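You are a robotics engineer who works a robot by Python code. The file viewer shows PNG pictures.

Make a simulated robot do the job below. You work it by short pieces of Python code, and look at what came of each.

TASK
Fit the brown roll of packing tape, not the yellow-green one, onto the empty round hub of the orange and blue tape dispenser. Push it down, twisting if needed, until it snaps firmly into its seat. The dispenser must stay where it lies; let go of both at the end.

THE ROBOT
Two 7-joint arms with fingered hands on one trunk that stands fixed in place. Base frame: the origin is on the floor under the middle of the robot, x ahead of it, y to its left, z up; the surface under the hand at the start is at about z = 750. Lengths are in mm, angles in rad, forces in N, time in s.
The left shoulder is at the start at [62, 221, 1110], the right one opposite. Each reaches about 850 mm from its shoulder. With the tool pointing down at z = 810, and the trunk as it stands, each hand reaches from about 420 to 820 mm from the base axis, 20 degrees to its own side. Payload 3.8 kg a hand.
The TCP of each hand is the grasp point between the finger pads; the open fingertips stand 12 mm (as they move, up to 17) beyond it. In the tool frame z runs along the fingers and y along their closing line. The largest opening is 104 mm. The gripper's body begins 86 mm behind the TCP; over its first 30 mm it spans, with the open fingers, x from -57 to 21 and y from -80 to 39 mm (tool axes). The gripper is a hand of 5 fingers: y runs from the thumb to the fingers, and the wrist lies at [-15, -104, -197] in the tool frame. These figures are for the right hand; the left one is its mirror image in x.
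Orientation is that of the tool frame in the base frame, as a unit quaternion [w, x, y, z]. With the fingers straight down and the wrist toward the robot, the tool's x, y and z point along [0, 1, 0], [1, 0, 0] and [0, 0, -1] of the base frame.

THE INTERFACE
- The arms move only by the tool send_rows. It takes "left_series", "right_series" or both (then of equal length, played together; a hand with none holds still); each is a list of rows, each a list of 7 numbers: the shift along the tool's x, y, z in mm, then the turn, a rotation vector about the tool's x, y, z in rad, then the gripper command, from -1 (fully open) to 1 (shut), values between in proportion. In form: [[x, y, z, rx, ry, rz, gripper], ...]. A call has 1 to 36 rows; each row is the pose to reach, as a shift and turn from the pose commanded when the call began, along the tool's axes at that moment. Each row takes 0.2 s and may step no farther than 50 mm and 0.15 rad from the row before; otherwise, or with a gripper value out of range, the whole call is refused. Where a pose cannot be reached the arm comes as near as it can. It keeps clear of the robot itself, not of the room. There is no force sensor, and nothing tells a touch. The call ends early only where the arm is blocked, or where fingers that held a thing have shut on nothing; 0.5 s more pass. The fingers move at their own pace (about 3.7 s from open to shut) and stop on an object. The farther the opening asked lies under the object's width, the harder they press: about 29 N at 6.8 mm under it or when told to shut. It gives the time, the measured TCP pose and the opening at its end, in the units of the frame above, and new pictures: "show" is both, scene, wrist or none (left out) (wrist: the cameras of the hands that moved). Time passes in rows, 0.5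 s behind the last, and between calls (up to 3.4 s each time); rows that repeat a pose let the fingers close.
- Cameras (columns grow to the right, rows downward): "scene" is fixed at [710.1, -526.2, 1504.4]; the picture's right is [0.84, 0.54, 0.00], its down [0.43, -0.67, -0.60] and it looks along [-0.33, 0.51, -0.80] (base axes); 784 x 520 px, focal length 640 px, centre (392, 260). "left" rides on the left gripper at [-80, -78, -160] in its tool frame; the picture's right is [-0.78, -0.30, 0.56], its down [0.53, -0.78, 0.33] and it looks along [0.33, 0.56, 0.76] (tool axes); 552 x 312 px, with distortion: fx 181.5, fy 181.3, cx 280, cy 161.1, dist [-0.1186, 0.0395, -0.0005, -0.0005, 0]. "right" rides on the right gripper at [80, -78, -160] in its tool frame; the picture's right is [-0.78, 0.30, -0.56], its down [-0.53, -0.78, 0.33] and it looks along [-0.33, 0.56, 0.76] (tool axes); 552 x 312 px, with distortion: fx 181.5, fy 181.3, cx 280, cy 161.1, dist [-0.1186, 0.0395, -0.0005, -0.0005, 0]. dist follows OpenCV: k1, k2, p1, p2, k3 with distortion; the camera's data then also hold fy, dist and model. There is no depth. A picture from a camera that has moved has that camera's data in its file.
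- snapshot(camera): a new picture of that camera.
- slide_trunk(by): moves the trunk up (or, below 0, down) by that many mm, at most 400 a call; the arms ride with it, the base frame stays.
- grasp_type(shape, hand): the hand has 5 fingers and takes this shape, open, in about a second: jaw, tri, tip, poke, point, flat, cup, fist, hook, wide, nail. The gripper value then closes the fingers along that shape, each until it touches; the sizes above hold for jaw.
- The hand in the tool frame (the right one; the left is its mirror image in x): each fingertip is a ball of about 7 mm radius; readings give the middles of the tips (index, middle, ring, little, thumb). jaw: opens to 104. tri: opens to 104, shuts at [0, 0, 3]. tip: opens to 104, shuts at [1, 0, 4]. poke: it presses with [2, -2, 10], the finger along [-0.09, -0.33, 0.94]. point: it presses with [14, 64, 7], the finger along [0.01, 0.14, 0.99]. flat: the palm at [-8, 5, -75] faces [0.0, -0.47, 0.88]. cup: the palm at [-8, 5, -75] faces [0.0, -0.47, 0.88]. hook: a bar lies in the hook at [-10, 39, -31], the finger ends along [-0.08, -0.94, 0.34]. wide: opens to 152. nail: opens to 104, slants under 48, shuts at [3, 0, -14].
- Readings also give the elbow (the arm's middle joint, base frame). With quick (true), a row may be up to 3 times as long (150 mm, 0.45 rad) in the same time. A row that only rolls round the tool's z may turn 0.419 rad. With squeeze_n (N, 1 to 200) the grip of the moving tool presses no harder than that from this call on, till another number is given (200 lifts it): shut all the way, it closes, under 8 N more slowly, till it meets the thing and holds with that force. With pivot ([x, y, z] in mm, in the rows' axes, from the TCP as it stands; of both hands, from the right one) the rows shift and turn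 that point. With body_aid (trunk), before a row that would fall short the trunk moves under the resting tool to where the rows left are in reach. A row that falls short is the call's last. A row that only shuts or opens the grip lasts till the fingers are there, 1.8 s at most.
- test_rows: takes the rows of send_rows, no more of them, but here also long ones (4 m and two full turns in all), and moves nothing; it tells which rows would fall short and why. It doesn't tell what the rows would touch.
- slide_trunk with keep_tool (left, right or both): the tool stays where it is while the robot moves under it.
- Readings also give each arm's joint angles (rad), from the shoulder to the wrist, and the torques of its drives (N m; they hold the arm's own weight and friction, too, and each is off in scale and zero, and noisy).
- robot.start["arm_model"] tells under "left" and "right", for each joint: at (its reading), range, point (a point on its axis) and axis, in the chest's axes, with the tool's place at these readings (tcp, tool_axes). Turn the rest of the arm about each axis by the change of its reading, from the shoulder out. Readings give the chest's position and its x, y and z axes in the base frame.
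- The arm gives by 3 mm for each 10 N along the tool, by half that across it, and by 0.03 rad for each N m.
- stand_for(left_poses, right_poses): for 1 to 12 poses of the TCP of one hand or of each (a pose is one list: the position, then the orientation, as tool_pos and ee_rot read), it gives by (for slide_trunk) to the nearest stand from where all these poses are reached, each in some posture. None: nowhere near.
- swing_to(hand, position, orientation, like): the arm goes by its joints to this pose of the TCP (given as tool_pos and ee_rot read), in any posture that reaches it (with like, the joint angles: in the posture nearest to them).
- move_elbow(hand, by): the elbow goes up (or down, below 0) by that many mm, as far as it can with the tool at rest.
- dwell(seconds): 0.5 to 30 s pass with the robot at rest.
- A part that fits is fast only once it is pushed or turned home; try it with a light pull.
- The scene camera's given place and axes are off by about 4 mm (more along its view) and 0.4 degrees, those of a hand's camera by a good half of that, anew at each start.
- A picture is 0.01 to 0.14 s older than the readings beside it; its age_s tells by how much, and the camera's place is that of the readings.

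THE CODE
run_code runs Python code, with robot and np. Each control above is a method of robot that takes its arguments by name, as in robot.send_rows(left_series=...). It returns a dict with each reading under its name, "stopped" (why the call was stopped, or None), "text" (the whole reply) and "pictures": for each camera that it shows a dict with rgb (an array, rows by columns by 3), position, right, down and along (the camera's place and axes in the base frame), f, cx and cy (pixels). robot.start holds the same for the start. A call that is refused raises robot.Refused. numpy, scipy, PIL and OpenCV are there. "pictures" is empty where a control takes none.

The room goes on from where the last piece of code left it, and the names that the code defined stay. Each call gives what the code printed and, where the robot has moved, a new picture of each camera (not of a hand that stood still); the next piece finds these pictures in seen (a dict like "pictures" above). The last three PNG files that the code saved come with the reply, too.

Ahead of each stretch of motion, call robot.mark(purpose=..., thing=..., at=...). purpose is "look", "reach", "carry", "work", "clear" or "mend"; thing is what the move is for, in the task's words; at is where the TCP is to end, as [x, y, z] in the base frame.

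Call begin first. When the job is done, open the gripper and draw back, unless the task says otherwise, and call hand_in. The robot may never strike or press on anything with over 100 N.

Request:
begin()

```text
The code runs in /workdir/runs/start0.
t: 0.0
left_tool_pos: [540.7, 10.4, 1030.2]
left_ee_rot: [0.0, 0.708, 0.706, 0.0]
left_finger_gap: 103.7
left_shape: jaw
left_fingertips: [[-6.2, 58.5, 2.9], [10.9, 59.5, 4.4], [28.0, 59.9, 0.6], [42.7, 56.9, -19.3], [0.5, -58.8, 2.3]]
left_joint angles: [1.374, 0.215, -0.799, 1.775, 0.572, -1.976, 0.918]
left_joint torques: [15.31, -1.94, 5.67, 2.65, -0.56, 0.52, 0.05]
left_elbow: [336.1, 263.2, 1022.6]
right_tool_pos: [439.2, -349.4, 1012.3]
right_ee_rot: [-0.001, 0.708, 0.707, 0.0]
right_finger_gap: 103.8
right_shape: jaw
right_fingertips: [[5.7, 57.9, 3.4], [-10.7, 59.0, 4.1], [-27.6, 58.7, 0.4], [-42.7, 57.1, -19.0], [0.1, -58.7, 1.5]]
right_joint angles: [0.166, 1.299, 0.478, 2.25, 1.278, -1.55, 0.532]
right_joint torques: [7.14, 11.03, 6.65, -0.71, -0.37, 0.76, 0.04]
right_elbow: [86.8, -502.4, 1045.6]
trunk travel left (down, up): [-191.0, 265.0]
chest position: [23.8, -1.1, 1115.6]
chest axes: [[0.983, -0.0002, -0.1834], [0.0002, 1.0, 0.0001], [0.1834, -0.0001, 0.983]]
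at 0 s; pictures: scene, right, left
```

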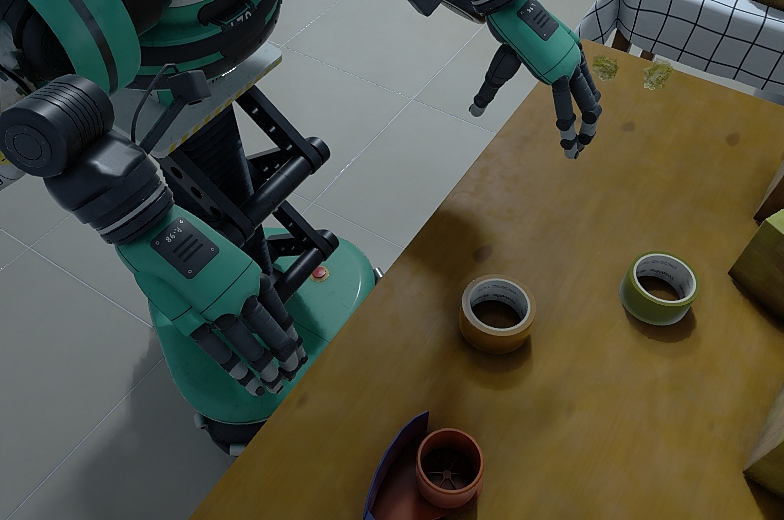

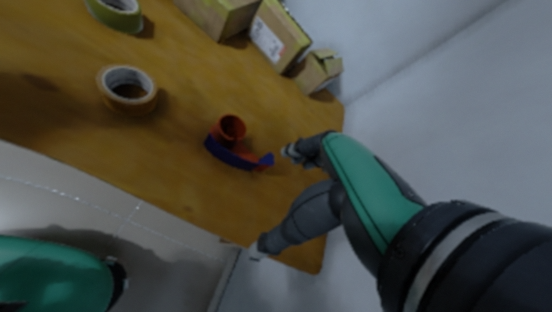

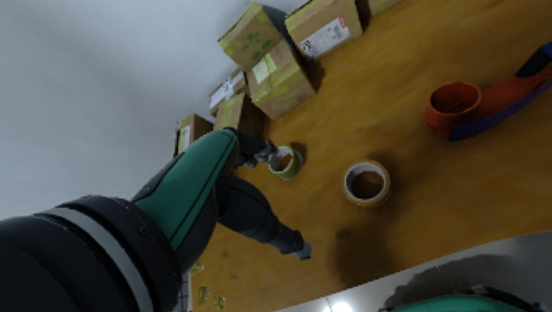

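```python
from PIL import Image
import cv2, pprint
S=robot.start
print({k:(v if k not in('pictures','arm_model','text') else None) for k,v in S.items()})
pprint.pprint(S['arm_model'])
for k,p in S['pictures'].items():
    print(k,{a:(b if a!='rgb' else b.shape) for a,b in p.items()})
def crop(p,box,sc,name):
    im=Image.fromarray(p['rgb']).crop(box)
    im=im.resize((im.width*sc,im.height*sc),Image.BICUBIC); im.save(name)
P=S['pictures']
crop(P['scene'],(350,390,510,520),6,'a.png')
crop(P['scene'],(440,255,560,375),8,'b.png')
crop(P['left'],(320,20,552,220),5,'c.png')
```

```text
{'stopped': None, 'text': None, 't': 0.0, 'left_tool_pos': [540.7, 10.4, 1030.2], 'left_ee_rot': [0.0, 0.708, 0.706, 0.0], 'left_finger_gap': 103.7, 'left_shape': 'jaw', 'left_fingertips': [[-6.2, 58.5, 2.9], [10.9, 59.5, 4.4], [28.0, 59.9, 0.6], [42.7, 56.9, -19.3], [0.5, -58.8, 2.3]], 'left_joint angles': [1.374, 0.215, -0.799, 1.775, 0.572, -1.976, 0.918], 'left_joint torques': [15.31, -1.94, 5.67, 2.65, -0.56, 0.52, 0.05], 'left_elbow': [336.1, 263.2, 1022.6], 'right_tool_pos': [439.2, -349.4, 1012.3], 'right_ee_rot': [-0.001, 0.708, 0.707, 0.0], 'right_finger_gap': 103.8, 'right_shape': 'jaw', 'right_fingertips': [[5.7, 57.9, 3.4], [-10.7, 59.0, 4.1], [-27.6, 58.7, 0.4], [-42.7, 57.1, -19.0], [0.1, -58.7, 1.5]], 'right_joint angles': [0.166, 1.299, 0.478, 2.25, 1.278, -1.55, 0.532], 'right_joint torques': [7.14, 11.03, 6.65, -0.71, -0.37, 0.76, 0.04], 'right_elbow': [86.8, -502.4, 1045.6], 'trunk travel left (down, up)': [-191.0, 265.0], 'chest position': [23.8, -1.1, 1115.6], 'chest axes': [[0.983, -0.0002, -0.1834], [0.0002, 1.0, 0.0001], [0.1834, -0.0001, 0.983]], 'pictures': None, 'arm_model': None}
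{'left': {'at': [1.37305, 0.21485, -0.80023, 1.775, 0.57264, -1.97606, 0.91752],
          'axis': [[0.0, -1.0, 0.0001],
                   [0.1962, 0.0001, 0.9806],
                   [-0.958, -0.2132, 0.1917],
                   [0.0049, -0.6806, -0.7326],
                   [-0.0865, 0.7296, -0.6784],
                   [-0.5358, -0.6081, -0.5858],
                   [-0.7378, -0.0002, 0.675]],
          'point': [[39.7, 152.2, 0.2],
                    [39.7, 221.2, 0.2],
                    [123.6, 239.9, -16.6],
                    [327.9, 262.7, -36.5],
                    [366.5, 188.1, 33.1],
                    [385.7, 25.4, 184.4],
                    [426.3, 25.4, 147.3]],
          'range': [[-1.15192, 2.96706],
                    [-0.40143, 2.56563],
                    [-2.56563, 2.56563],
                    [0.03491, 2.51327],
                    [-2.86234, 2.86234],
                    [-2.00713, 2.00713],
                    [-3.00197, 3.00197]],
          'slides': [False, False, False, False, False, False, False],
          'tcp': [524.5, 10.4, 9.6],
          'tool_axes': [[-0.0004, 1.0, -0.0002],
                        [0.9831, 0.0004, 0.183],
                        [0.183, -0.0001, -0.9831]]},
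 'right': {'at': [0.16563,
                  1.29783,
                  0.47874,
                  2.24955,
                  1.27723,
                  -1.55055,
                  0.5325],
           'axis': [[0.0, -1.0, 0.0001],
                    [-0.9863, 0.0, -0.1651],
                    [0.0445, -0.963, -0.2658],
                    [-0.5955, -0.2392, 0.7669],
                    [0.5964, 0.5079, 0.6215],
                    [0.3429, -0.8613, 0.3749],
                    [0.7377, -0.0002, -0.6751]],
           'point': [[39.7, -152.0, 0.2],
                     [39.7, -221.0, 0.2],
                     [43.6, -305.4, -23.1],
                     [76.4, -505.9, -60.1],
                     [154.9, -477.0, 9.8],
                     [287.9, -363.8, 148.5],
                     [328.5, -363.8, 111.3]],
           'range': [[-1.15192, 2.96706],
                     [-0.40143, 2.56563],
                     [-2.56563, 2.56563],
                     [0.03491, 2.51327],
                     [-2.86234, 2.86234],
                     [-2.00713, 2.00713],
                     [-3.00197, 3.00197]],
           'slides': [False, False, False, False, False, False, False],
           'tcp': [426.7, -348.8, -26.4],
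           'tool_axes': [[-0.0001, 1.0, -0.0004],
                         [0.9831, 0.0002, 0.1829],
                         [0.1829, -0.0004, -0.9831]]}}
scene {'position': array([ 710.1, -526.2, 1504.4]), 'right': array([0.8396, 0.5432, 0.    ]), 'down': array([ 0.4331, -0.6694, -0.6036]), 'along': array([-0.3279,  0.5068, -0.7973]), 'f': 639.8, 'cx': 392.0, 'cy': 260.0, 'age_s': 0.048, 'rgb': (520, 784, 3)}
right {'position': array([ 360.7, -267.2, 1172. ]), 'right': array([ 0.297 , -0.7759,  0.5566]), 'down': array([-0.7768, -0.5353, -0.3317]), 'along': array([ 0.5553, -0.3338, -0.7617]), 'f': 181.5, 'cx': 280.0, 'cy': 161.1, 'fy': 181.3, 'dist': array([-0.1186,  0.0395, -0.0005, -0.0005,  0.    ]), 'model': 'radial', 'age_s': 0.032, 'rgb': (312, 552, 3)}
left {'position': array([ 463.2,  -70.6, 1189.1]), 'right': array([-0.2969, -0.7766, -0.5557]), 'down': array([-0.7776,  0.5344, -0.3314]), 'along': array([ 0.5543,  0.3336, -0.7626]), 'f': 181.5, 'cx': 280.0, 'cy': 161.1, 'fy': 181.3, 'dist': array([-0.1186,  0.0395, -0.0005, -0.0005,  0.    ]), 'model': 'radial', 'age_s': 0.054, 'rgb': (312, 552, 3)}
at 0 s; pictures: a.png, b.png, c.png
```

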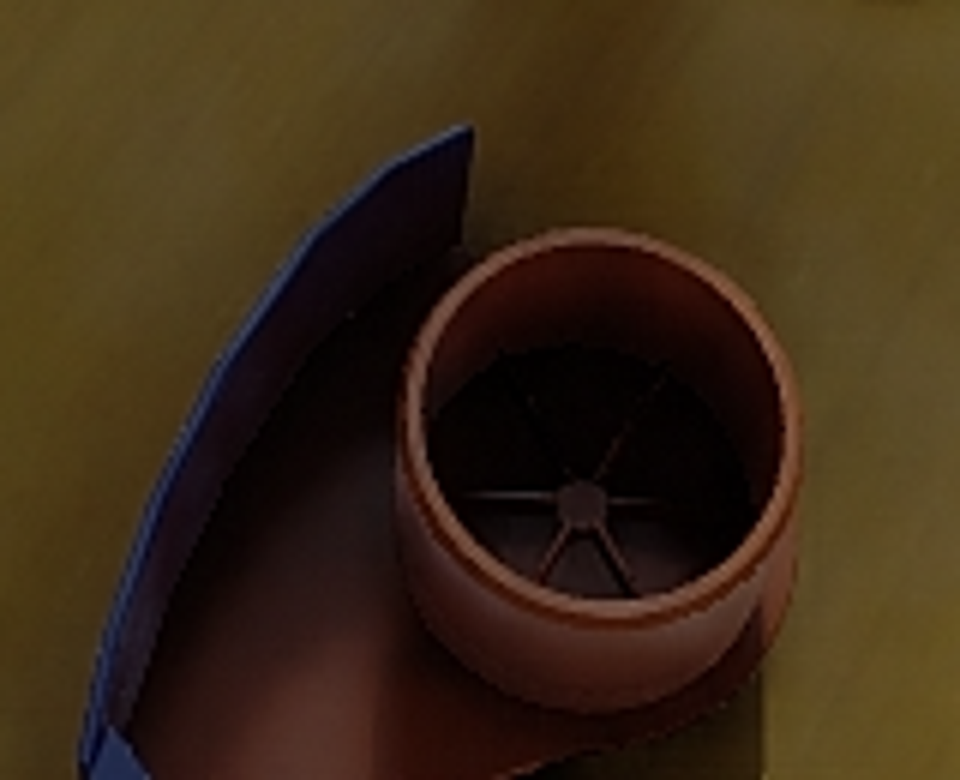

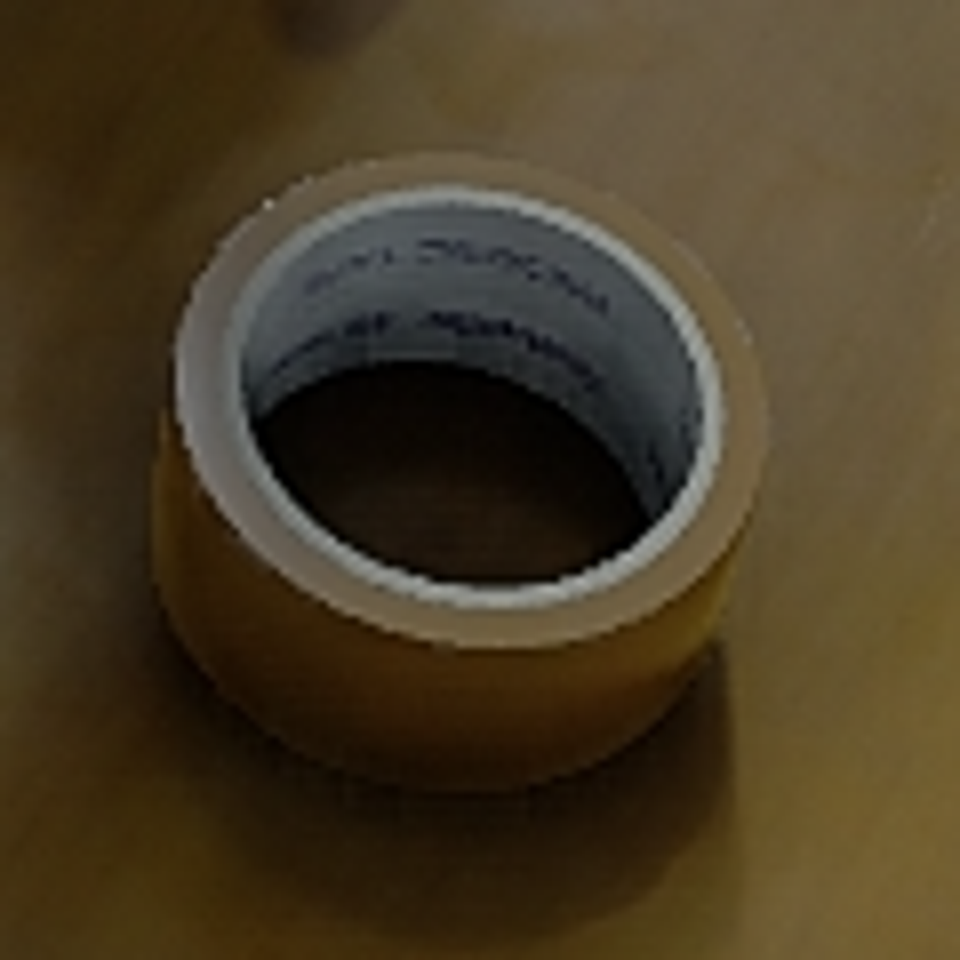

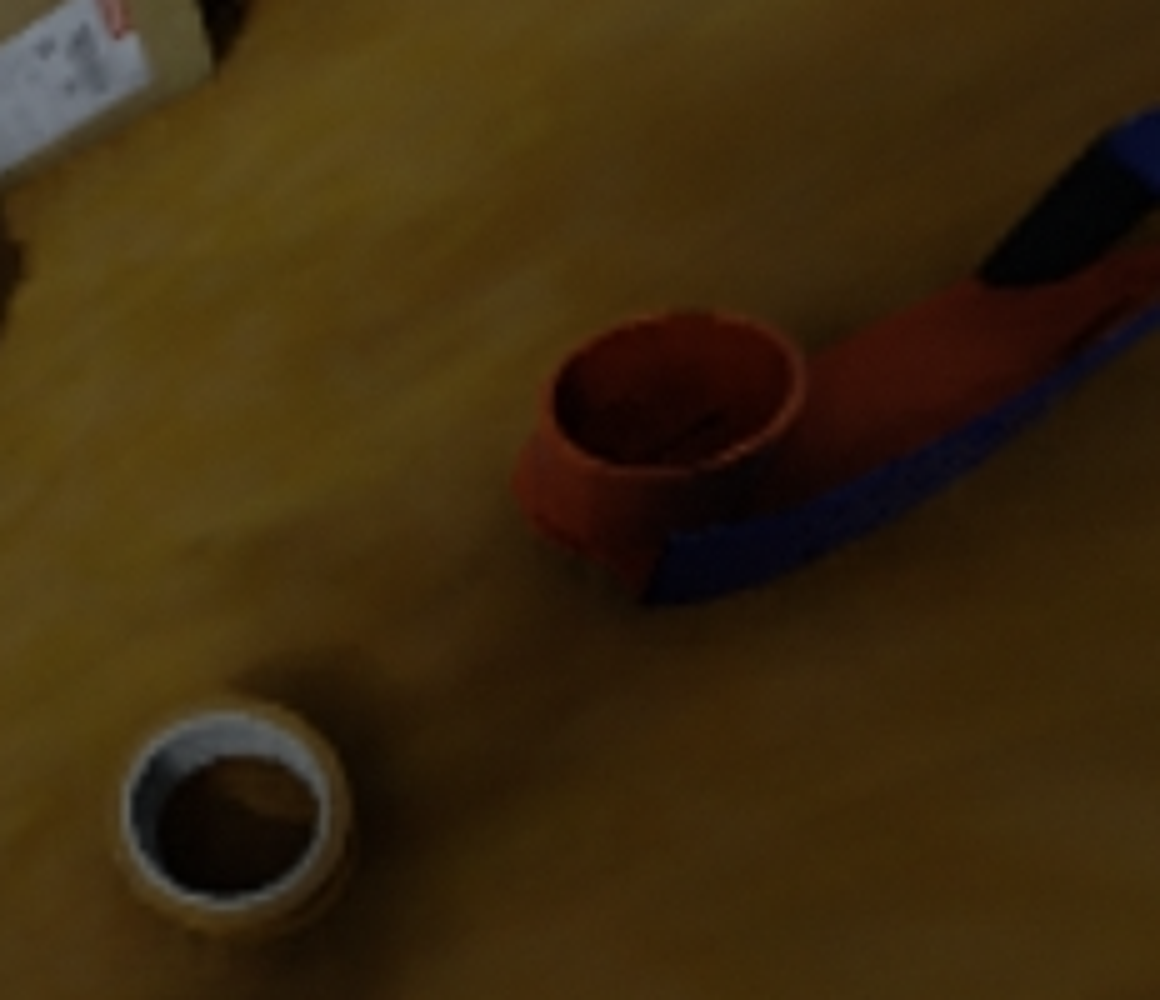

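```python
from scipy.spatial.transform import Rotation as Rot
from scipy.optimize import least_squares
def proj(p,X):
    X=np.atleast_2d(np.array(X,float))-p['position']
    x=X@p['right'];y=X@p['down'];z=X@p['along']
    x=x/z;y=y/z
    if 'dist' in p:
        k1,k2,p1,p2,k3=p['dist'];r2=x*x+y*y
        s=1+k1*r2+k2*r2**2+k3*r2**3
        x,y=x*s+2*p1*x*y+p2*(r2+2*x*x),y*s+p1*(r2+2*y*y)+2*p2*x*y
    return np.c_[p['cx']+p['f']*x,p['cy']+p.get('fy',p['f'])*y]
def ray(p,uv):
    uv=np.atleast_2d(np.array(uv,float))
    K=np.array([[p['f'],0,p['cx']],[0,p.get('fy',p['f']),p['cy']],[0,0,1]])
    if 'dist' in p:
        xy=cv2.undistortPointsIter(uv[:,None,:],K,np.array(p['dist']),None,None,(3,100,1e-9))[:,0]
    else: xy=(uv-[p['cx'],p['cy']])/p['f']
    d=xy[:,:1]*p['right']+xy[:,1:]*p['down']+p['along']
    return d/np.linalg.norm(d,axis=1)[:,None]
def onz(p,uv,z):
    d=ray(p,uv);return p['position']+d*((z-p['position'][2])/d[:,2])[:,None]
def tri(obs):
    A=np.zeros((3,3));b=np.zeros(3)
    for p,uv in obs:
        d=ray(p,uv)[0];M=np.eye(3)-np.outer(d,d);A+=M;b+=M@p['position']
    X=np.linalg.solve(A,b)
    return X,[ (proj(p,X)[0]-uv).round(1) for p,uv in obs]
def avg(cam,n=6):
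    L=[]
    for i in range(n):
        r=robot.snapshot(camera=cam);p=r['pictures'][cam];L.append(p['rgb'].astype(float))
    p=dict(p);p['fl']=np.mean(L,0);p['rgb']=p['fl'].round().astype(np.uint8);return p
def crop(p,box,sc,name,g=0.6,curves=()):
    a=p.get('fl',p['rgb']).astype(np.float32)[box[1]:box[3],box[0]:box[2]]
    a=cv2.resize(a,None,fx=sc,fy=sc,interpolation=cv2.INTER_CUBIC)
    a=(255*(np.clip(a,0,255)/255)**g).astype(np.uint8).copy()
    for X in curves:
        uv=(proj(p,X)+0.5-box[:2])*sc-0.5
        for u in uv: cv2.circle(a,(int(round(u[0])),int(round(u[1]))),1,(0,255,255),-1)
    Image.fromarray(a).save(name)
A0={c:avg(c,4) for c in('scene','left','right')}
crop(A0['right'],(80,50,300,190),6,'a.png')
crop(A0['scene'],(350,390,510,520),7,'b.png')
crop(A0['left'],(400,30,552,160),7,'c.png')
print(tri([(P['scene'],(440+473/8-.5,255+397/8-.5)),(P['left'],(320+228/5-.5,20+810/5-.5)),(P['right'],(127,84))]))
print(tri([(P['scene'],(350+602/6-.5,390+422/6-.5)),(P['left'],(320+674/5-.5,20+392/5-.5)),(P['right'],(232,126))]))
print(robot.snapshot(camera='scene')['t'] if 0 else '')
```

```text
(array([577.29017091, -61.63071338, 799.37910873]), [array([ 0.5, -0.7]), array([0.2, 1.5]), array([ 2.1, -0. ])])
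(array([ 628.16987722, -280.25038419,  812.61910359]), [array([ 1.1, -2. ]), array([-0.9,  1.1]), array([1.5, 0.8])])
at 0 s; pictures: a.png, b.png, c.png
```

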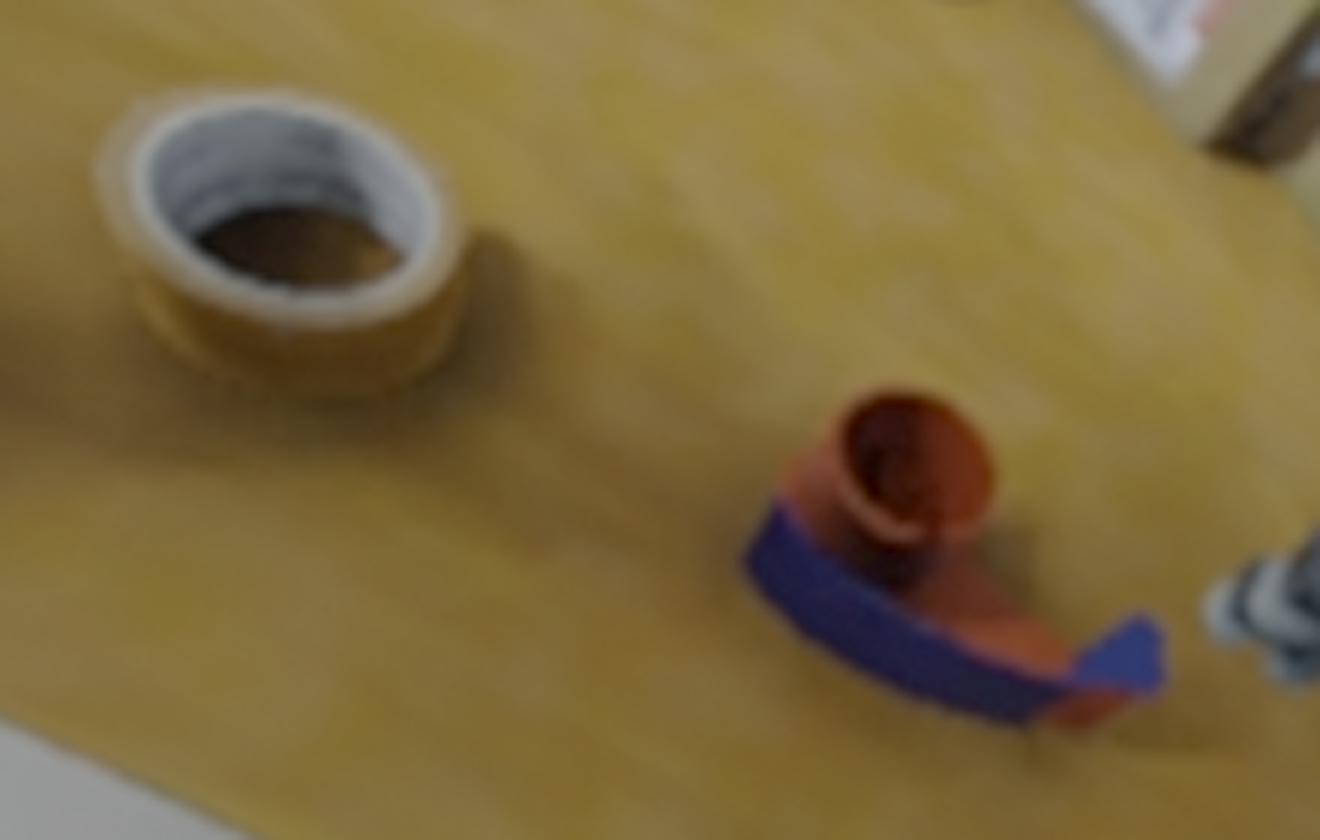

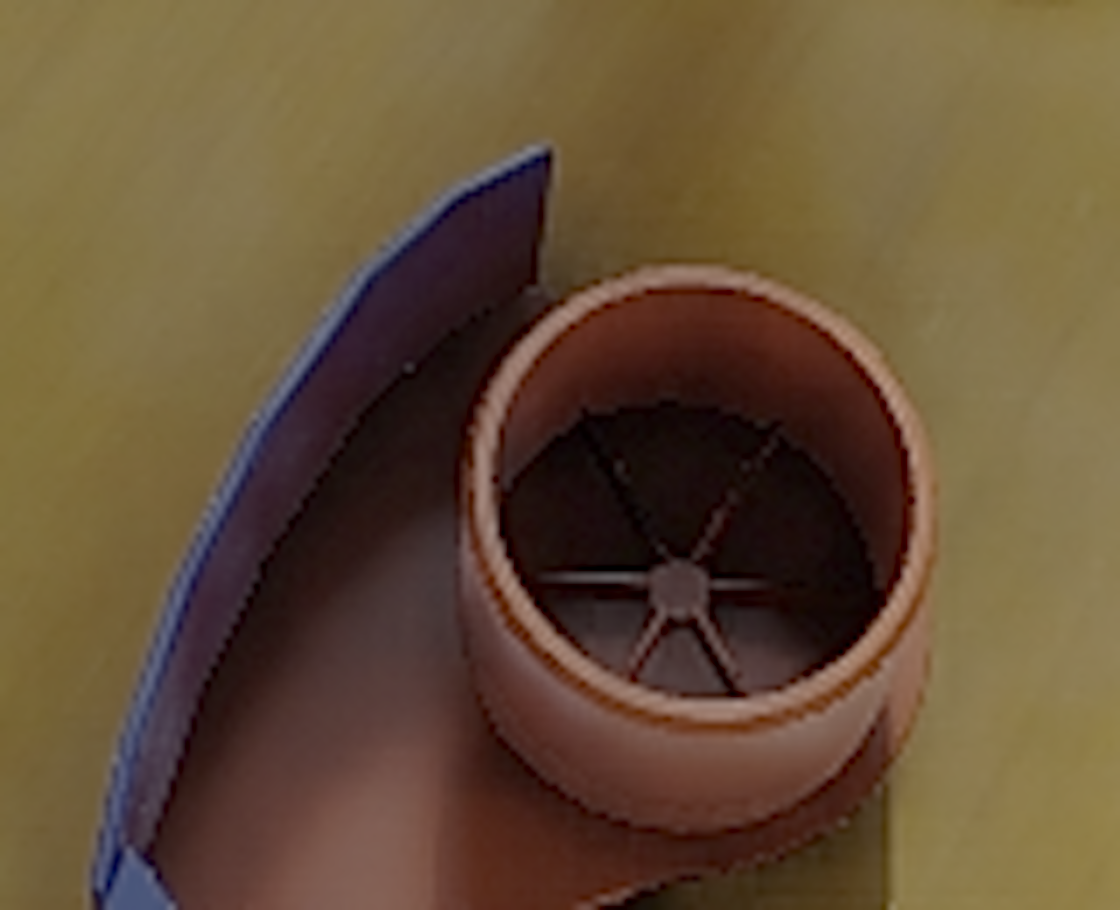

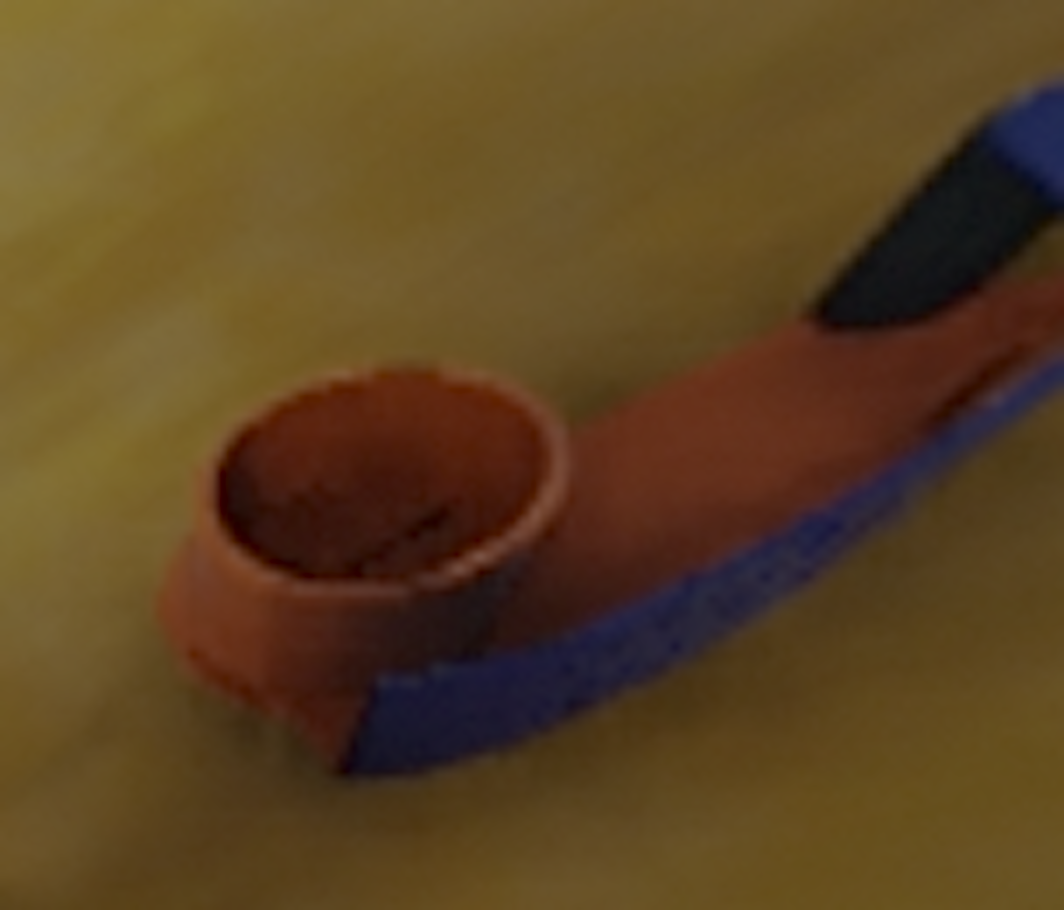

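```python
def unc(pts,box,sc): return (np.array(pts,float)+0.5)/sc-0.5+box[:2]
def circ(c,r,z,n=90):
    a=np.linspace(0,2*np.pi,n,endpoint=False);return np.c_[c[0]+r*np.cos(a),c[1]+r*np.sin(a),np.full(n,z)]
def fitc(X):
    f=lambda q:np.hypot(X[:,0]-q[0],X[:,1]-q[1])-q[2]
    s=least_squares(f,[X[:,0].mean(),X[:,1].mean(),40]);return s.x.round(1),round(np.std(s.fun),2)
sc=A0['scene']
bo=(440,255)
outer=unc([(177,375),(205,268),(270,202),(350,163),(440,152),(560,178),(680,252),(745,335),(768,430),(745,530),(660,610),(500,650),(350,615),(240,525),(190,440)],bo,8)
inner=unc([(241,375),(270,285),(350,220),(445,202),(560,228),(650,298),(703,420),(660,530),(580,577),(500,587),(400,572),(300,505),(255,440)],bo,8)
bot=unc([(152,530),(170,620),(240,710),(340,770),(460,795),(580,770),(680,695),(722,625)],bo,8)
inbot=unc([(262,418),(320,378),(420,360),(520,385),(600,445),(643,520)],bo,8)
for z in (796,799,802): print(z,fitc(onz(sc,outer,z)),fitc(onz(sc,inner,z)))
for z in (746,750,754): print(z,fitc(onz(sc,bot,z)),fitc(onz(sc,inbot,z)))
bo=(350,390)
hin=unc([(497,480),(520,390),(590,318),(690,289),(790,312),(870,385),(911,500),(880,610),(810,675),(720,699),(620,675),(540,605)],bo,7)
hout=unc([(462,490),(490,600),(560,680),(640,722),(720,732),(820,700),(890,635),(935,520)],bo,7)
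hbot=unc([(470,640),(510,735),(580,800),(680,833),(780,815),(850,760),(885,705)],bo,7)
for z in (806,809,812): print(z,fitc(onz(sc,hin,z)),fitc(onz(sc,hout,z-3)))
for z in (750,754,758): print(z,fitc(onz(sc,hbot,z)))
g1=tri([(sc,unc([(550,147)],bo,7)[0]),(A0['left'],unc([(378,680)],(400,30),7)[0]),(A0['right'],unc([(778,498)],(80,50),6)[0])]);print(g1)
g2=tri([(sc,unc([(538,284)],bo,7)[0]),(A0['left'],unc([(338,773)],(400,30),7)[0]),(A0['right'],unc([(742,562)],(80,50),6)[0])]);print(g2)
G=onz(sc,unc([(550,147),(450,198),(365,270),(255,425),(180,580),(125,730),(98,880)],bo,7),g1[0][2]);print(G.round())
print(onz(A0['right'],unc([(778,498),(815,548),(880,592),(960,642),(1070,683),(1160,690),(1150,618)],(80,50),6),g1[0][2]).round())
```

```text
796 (array([576.1, -60.3,  48.5]), np.float64(0.64)) (array([575.9, -59.9,  37.9]), np.float64(0.49))
799 (array([576.6, -62.3,  48.3]), np.float64(0.64)) (array([576.5, -61.9,  37.7]), np.float64(0.49))
802 (array([577.2, -64.2,  48.1]), np.float64(0.64)) (array([577.1, -63.9,  37.6]), np.float64(0.49))
746 (array([575.6, -57.8,  49.6]), np.float64(0.35)) (array([574.7, -58.4,  37.3]), np.float64(0.14))
750 (array([576.3, -60.2,  49.3]), np.float64(0.35)) (array([575.5, -60.9,  37.1]), np.float64(0.14))
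754 (array([577. , -62.7,  49.1]), np.float64(0.35)) (array([576.2, -63.3,  36.9]), np.float64(0.14))
806 (array([ 627.4, -279.8,   32.7]), np.float64(0.19)) (array([ 626.2, -279.8,   37.4]), np.float64(0.3))
809 (array([ 627.7, -280.9,   32.6]), np.float64(0.19)) (array([ 626.6, -280.9,   37.2]), np.float64(0.3))
812 (array([ 628.1, -281.9,   32.4]), np.float64(0.19)) (array([ 626.9, -281.9,   37.1]), np.float64(0.3))
750 (array([ 628.2, -280.1,   36.2]), np.float64(0.12))
754 (array([ 628.6, -281.4,   36. ]), np.float64(0.12))
758 (array([ 629. , -282.7,   35.8]), np.float64(0.12))
(array([ 579.99572804, -244.69203706,  811.5447642 ]), [array([ 1.7, -0.2]), array([1.3, 1.2]), array([ 0.7, -0.2])])
(array([ 580.11943466, -244.85364994,  754.74276588]), [array([ 1.3, -0.3]), array([0.8, 1.2]), array([ 0.9, -0.2])])
[[ 578. -246.  812.]
 [ 569. -262.  812.]
 [ 564. -280.  812.]
 [ 563. -312.  812.]
 [ 567. -338.  812.]
 [ 573. -362.  812.]
 [ 582. -382.  812.]]
[[ 578. -244.  812.]
 [ 569. -264.  812.]
 [ 569. -292.  812.]
 [ 569. -327.  812.]
 [ 581. -374.  812.]
 [ 602. -410.  812.]
 [ 630. -394.  812.]]
at 0 s; pictures: none, as the robot has not moved
```

```python
def Rq(q): return Rot.from_quat([q[1],q[2],q[3],q[0]])
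def qR(R): q=R.as_quat();return [q[3],q[0],q[1],q[2]]
def Ryaw(deg):
    a=np.radians(deg);y=np.array([np.cos(a),np.sin(a),0]);z=np.array([0,0,-1.]);return Rot.from_matrix(np.c_[np.cross(y,z),y,z])
def tips(r,h): return Rq(r[h+'_ee_rot']).apply(np.array(r[h+'_fingertips']))+r[h+'_tool_pos']
crop(sc,(450,0,620,170),6,'a.png',curves=[tips(S,'left')])
crop(A0['right'],(230,100,450,280),5,'b.png',curves=[tips(S,'right')])
crop(sc,(130,220,330,410),5,'c.png',curves=[tips(S,'right')])
def row(p0,R0,p,R,g): return list(map(float,np.r_[R0.inv().apply(np.array(p,float)-p0),(R0.inv()*R).as_rotvec(),g]))
p0=np.array(S['right_tool_pos']);R0=Rq(S['right_ee_rot'])
for yaw in (50,65,80,90):
    rows=[row(p0,R0,p,Ryaw(yaw),-1) for p in [(577,-62,860),(577,-62,785),(577,-62,865),(628,-281,865),(628,-281,780)]]
    print(yaw,robot.test_rows(right_series=rows)['text'])
```

```text
50 every row is in reach
right fingertips at the last pose, as now bent (base frame): [[659.0, -232.0, 778.0], [673.0, -242.0, 777.0], [686.0, -253.0, 781.0], [696.0, -264.0, 800.0], [589.0, -326.0, 779.0]]
65 every row is in reach
right fingertips at the last pose, as now bent (base frame): [[646.0, -226.0, 778.0], [662.0, -232.0, 777.0], [677.0, -239.0, 781.0], [690.0, -247.0, 800.0], [602.0, -334.0, 779.0]]
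80 every row is in reach
right fingertips at the last pose, as now bent (base frame): [[631.0, -222.0, 778.0], [648.0, -224.0, 777.0], [665.0, -227.0, 781.0], [679.0, -232.0, 800.0], [617.0, -339.0, 779.0]]
90 every row is in reach
right fingertips at the last pose, as now bent (base frame): [[621.0, -223.0, 778.0], [638.0, -222.0, 777.0], [655.0, -222.0, 781.0], [670.0, -224.0, 800.0], [627.0, -340.0, 779.0]]
at 0 s; pictures: scene, a.png, b.png, c.png
```

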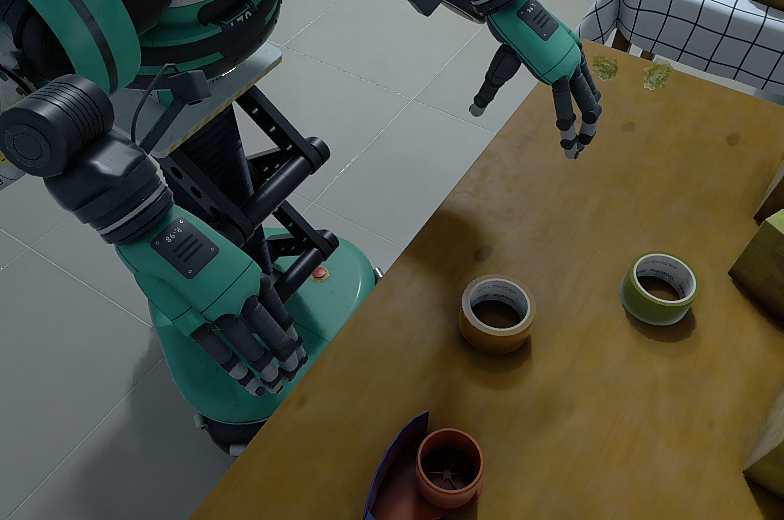

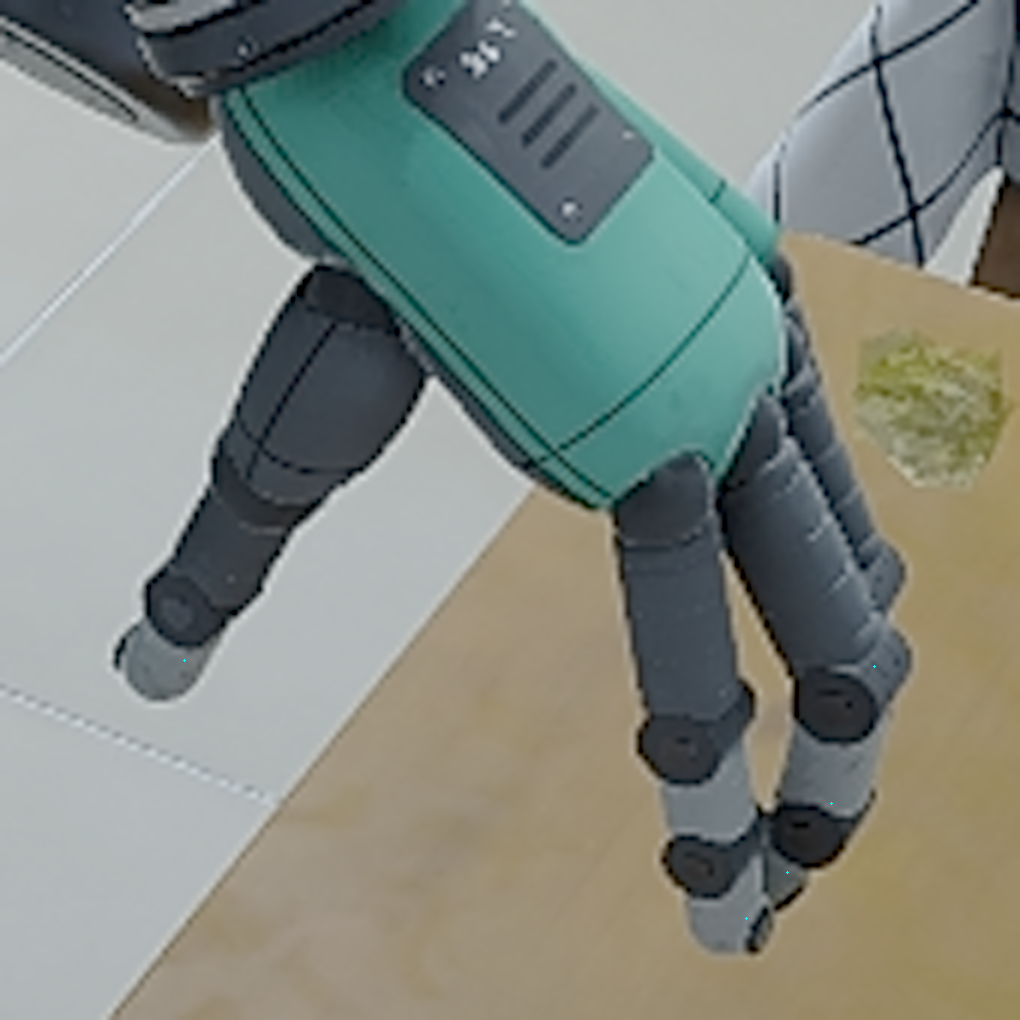

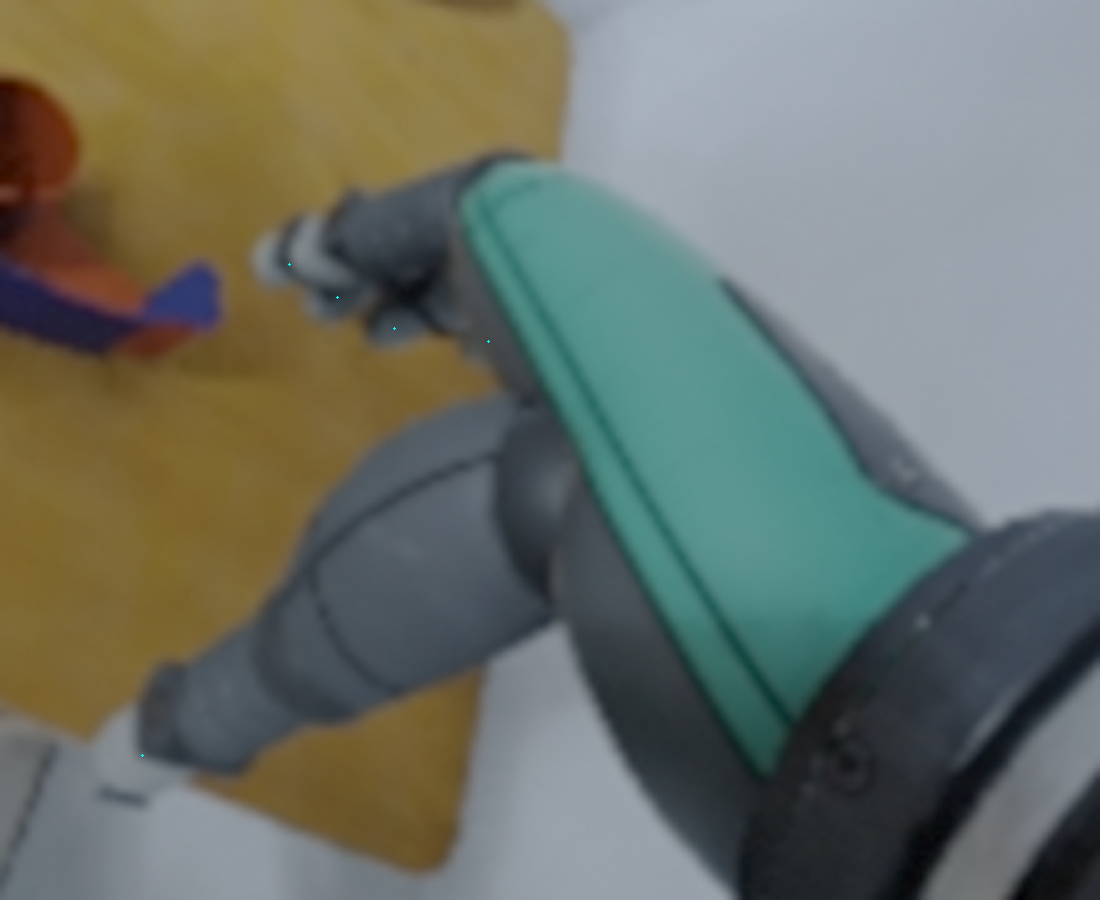

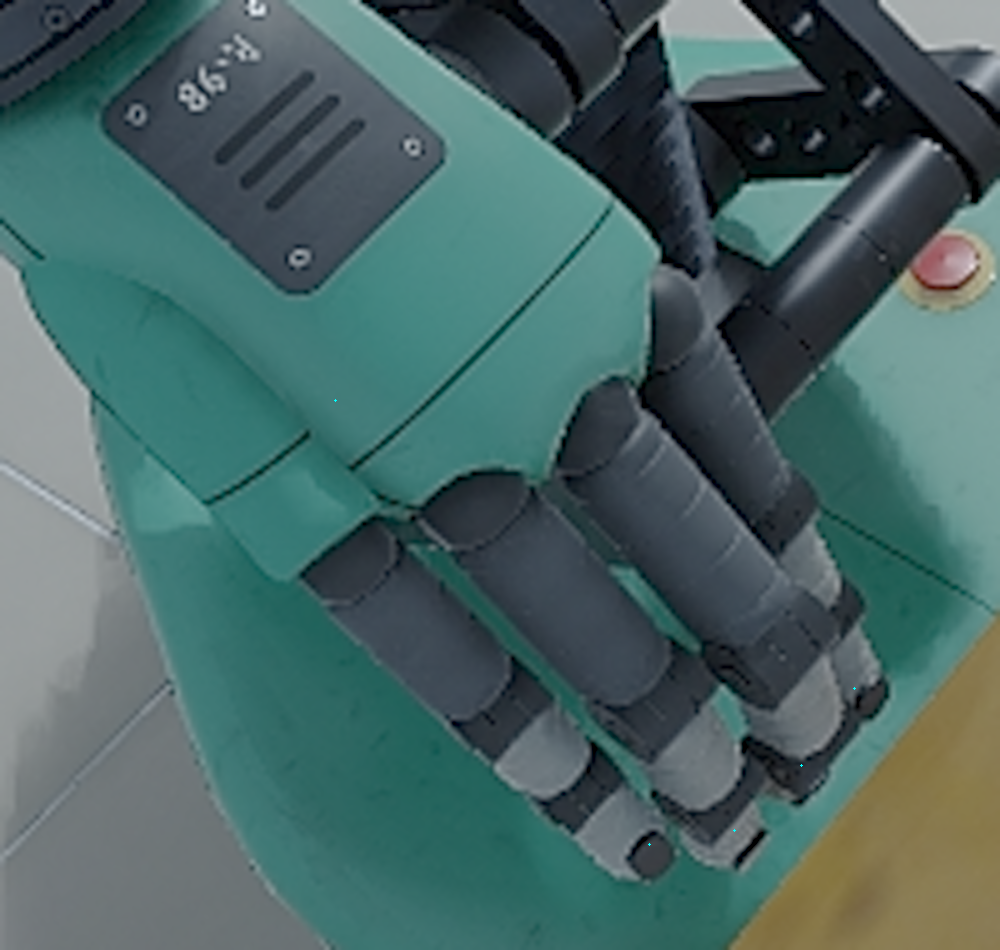

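```python
def totool(p,uv,r,h,x0):
    R=Rq(r[h+'_ee_rot']);o=R.inv().apply(p['position']-r[h+'_tool_pos']);d=R.inv().apply(ray(p,uv))
    return (o+d*((x0-o[0])/d[:,0])[:,None]).round(1)
print(totool(sc,unc([(162,662),(195,590),(255,495),(330,385),(350,300)],(450,0),6),S,'left',0))
print(totool(sc,unc([(725,920),(712,855),(695,728),(665,490)],(450,0),6),S,'left',-8))
print(totool(A0['right'],unc([(130,765),(195,720),(310,655),(450,520)],(230,100),5),S,'right',0))
print(robot.test_rows(right_series=rows).keys())
```

```text
[[  0.  -63.    4.3]
 [  0.  -58.3 -14.8]
 [  0.  -49.3 -39.9]
 [  0.  -38.6 -67.4]
 [  0.  -37.5 -84.8]]
[[ -8.   55.4   3.5]
 [ -8.   49.9  -9.3]
 [ -8.   40.9 -33.9]
 [ -8.   25.5 -77.1]]
[[  0.  -60.7   4.8]
 [  0.  -51.8 -13.1]
 [  0.  -41.  -41.2]
 [  0.  -21.8 -66.3]]
dict_keys(['stopped', 'text', 'every row is in reach', 'right fingertips at the last pose, as now bent (base frame)', 'pictures'])
at 0 s; pictures: scene
```

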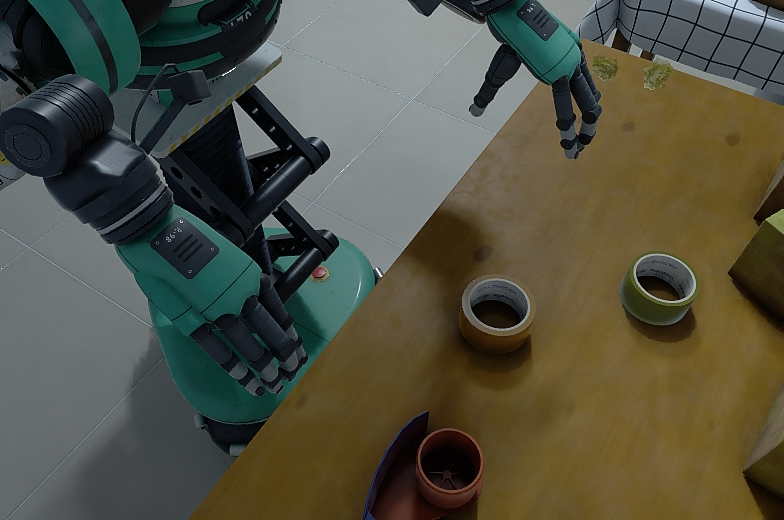

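```python
cmd={'p':np.array(S['right_tool_pos']),'R':Rq(S['right_ee_rot']),'g':-1.0}
log=[]
def rep(r):
    R=Rq(r['right_ee_rot'])
    print('t',r['t'],'stop',r['stopped'],'pos',r['right_tool_pos'],'cmd',cmd['p'].round(1),'rot err(base)',(R*cmd['R'].inv()).as_rotvec().round(4),'gap',r['right_finger_gap'])
    print(' tips',r['right_fingertips']);print(' q',r['right_joint angles'],'tau',r['right_joint torques'],'chest',r.get('chest position'))
def send(poses,**kw):
    rows=[row(cmd['p'],cmd['R'],p,R,g) for p,R,g in poses]
    r=robot.send_rows(right_series=rows,**kw)
    cmd['p']=np.array(poses[-1][0],float);cmd['R']=poses[-1][1];cmd['g']=poses[-1][2]
    log.append(r);rep(r)
    if r['stopped']: print(r['text'])
    return r
def ss(t): return t*t*(3-2*t)
def path(p1,R1,g1,n,ctrl=(),start=None):
    p0,R0,g0=start or (cmd['p'],cmd['R'],cmd['g'])
    pts=[np.array(p0,float)]+[np.array(c,float) for c in ctrl]+[np.array(p1,float)]
    rv=(R0.inv()*R1).as_rotvec();out=[]
    for i in range(1,n+1):
        s=ss(i/n);q=pts
        while len(q)>1:q=[a*(1-s)+b*s for a,b in zip(q,q[1:])]
        out.append((q[0],R0*Rot.from_rotvec(rv*s),g0+(g1-g0)*s))
    return out
Rg=Ryaw(60)
roll=np.array([577,-62,799.]);hub=np.array([628,-281,810.])
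hov=roll+Rg.apply([4.5,0,0]);hov[2]=832
robot.mark(purpose='reach',thing='brown roll of packing tape',at=[float(hov[0]),float(hov[1]),786.])
r=robot.grasp_type(shape='wide',hand='right');rep(r)
r=send(path(hov,Rg,-0.65,13,ctrl=[(560,-100,900)]))
```

```text
t 0.9 stop None pos [439.3, -349.3, 1012.4] cmd [ 439.2 -349.4 1012.3] rot err(base) [0. 0. 0.] gap 148.2
 tips [[5.8, 81.6, -13.7], [-10.9, 81.1, -11.8], [-28.3, 80.1, -13.9], [-45.7, 75.3, -33.9], [0.2, -83.3, -14.6]]
 q [0.166, 1.299, 0.478, 2.25, 1.278, -1.55, 0.532] tau [7.13, 11.32, 6.66, -0.47, -0.45, 0.77, 0.04] chest [23.8, -1.1, 1115.6]
t 4.0 stop None pos [572.1, -58.7, 831.4] cmd [573.1 -59.8 832. ] rot err(base) [-0.0053  0.0035  0.0016] gap 126.2
 tips [[6.1, 69.6, -4.4], [-11.4, 70.3, -3.2], [-27.0, 71.5, -7.1], [-43.3, 68.5, -27.0], [-0.1, -67.7, -3.5]]
 q [-1.157, 2.531, 1.026, 1.567, 1.99, -0.546, -0.333] tau [16.41, 0.38, 7.56, -2.09, 0.09, 0.89, 0.12] chest [23.9, -1.0, 1115.5]
at 4 s; pictures: scene, right
```

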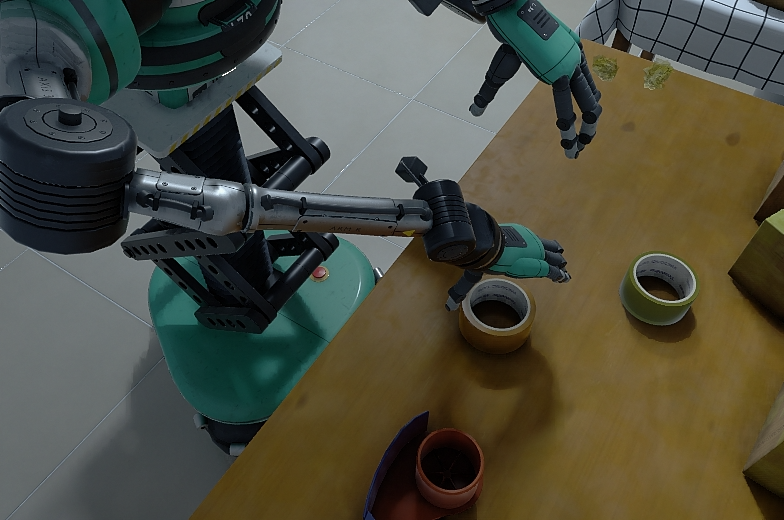

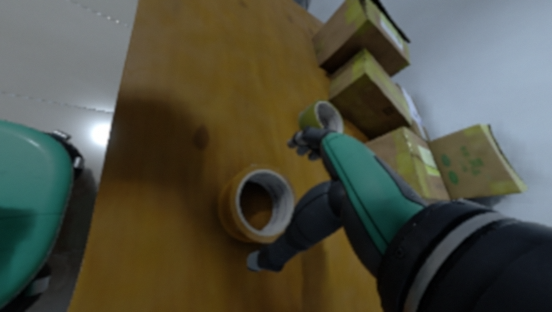

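```python
A1={c:avg(c,4) for c in('scene','left','right')}
r1=log[-1]
cv=[circ(roll,48.5,799),circ(roll,38,799),circ(roll,48.5,751),circ(roll,38,751),tips(r1,'right')]
crop(A1['right'],(200,120,350,290),7,'a.png',curves=cv)
crop(A1['left'],(320,90,552,260),5,'b.png',curves=cv)
crop(A1['scene'],(430,230,590,370),7,'c.png',curves=cv)
print(r1['right_elbow'])
```

```text
[313.5, -369.4, 1152.3]
at 4 s; pictures: a.png, b.png, c.png
```

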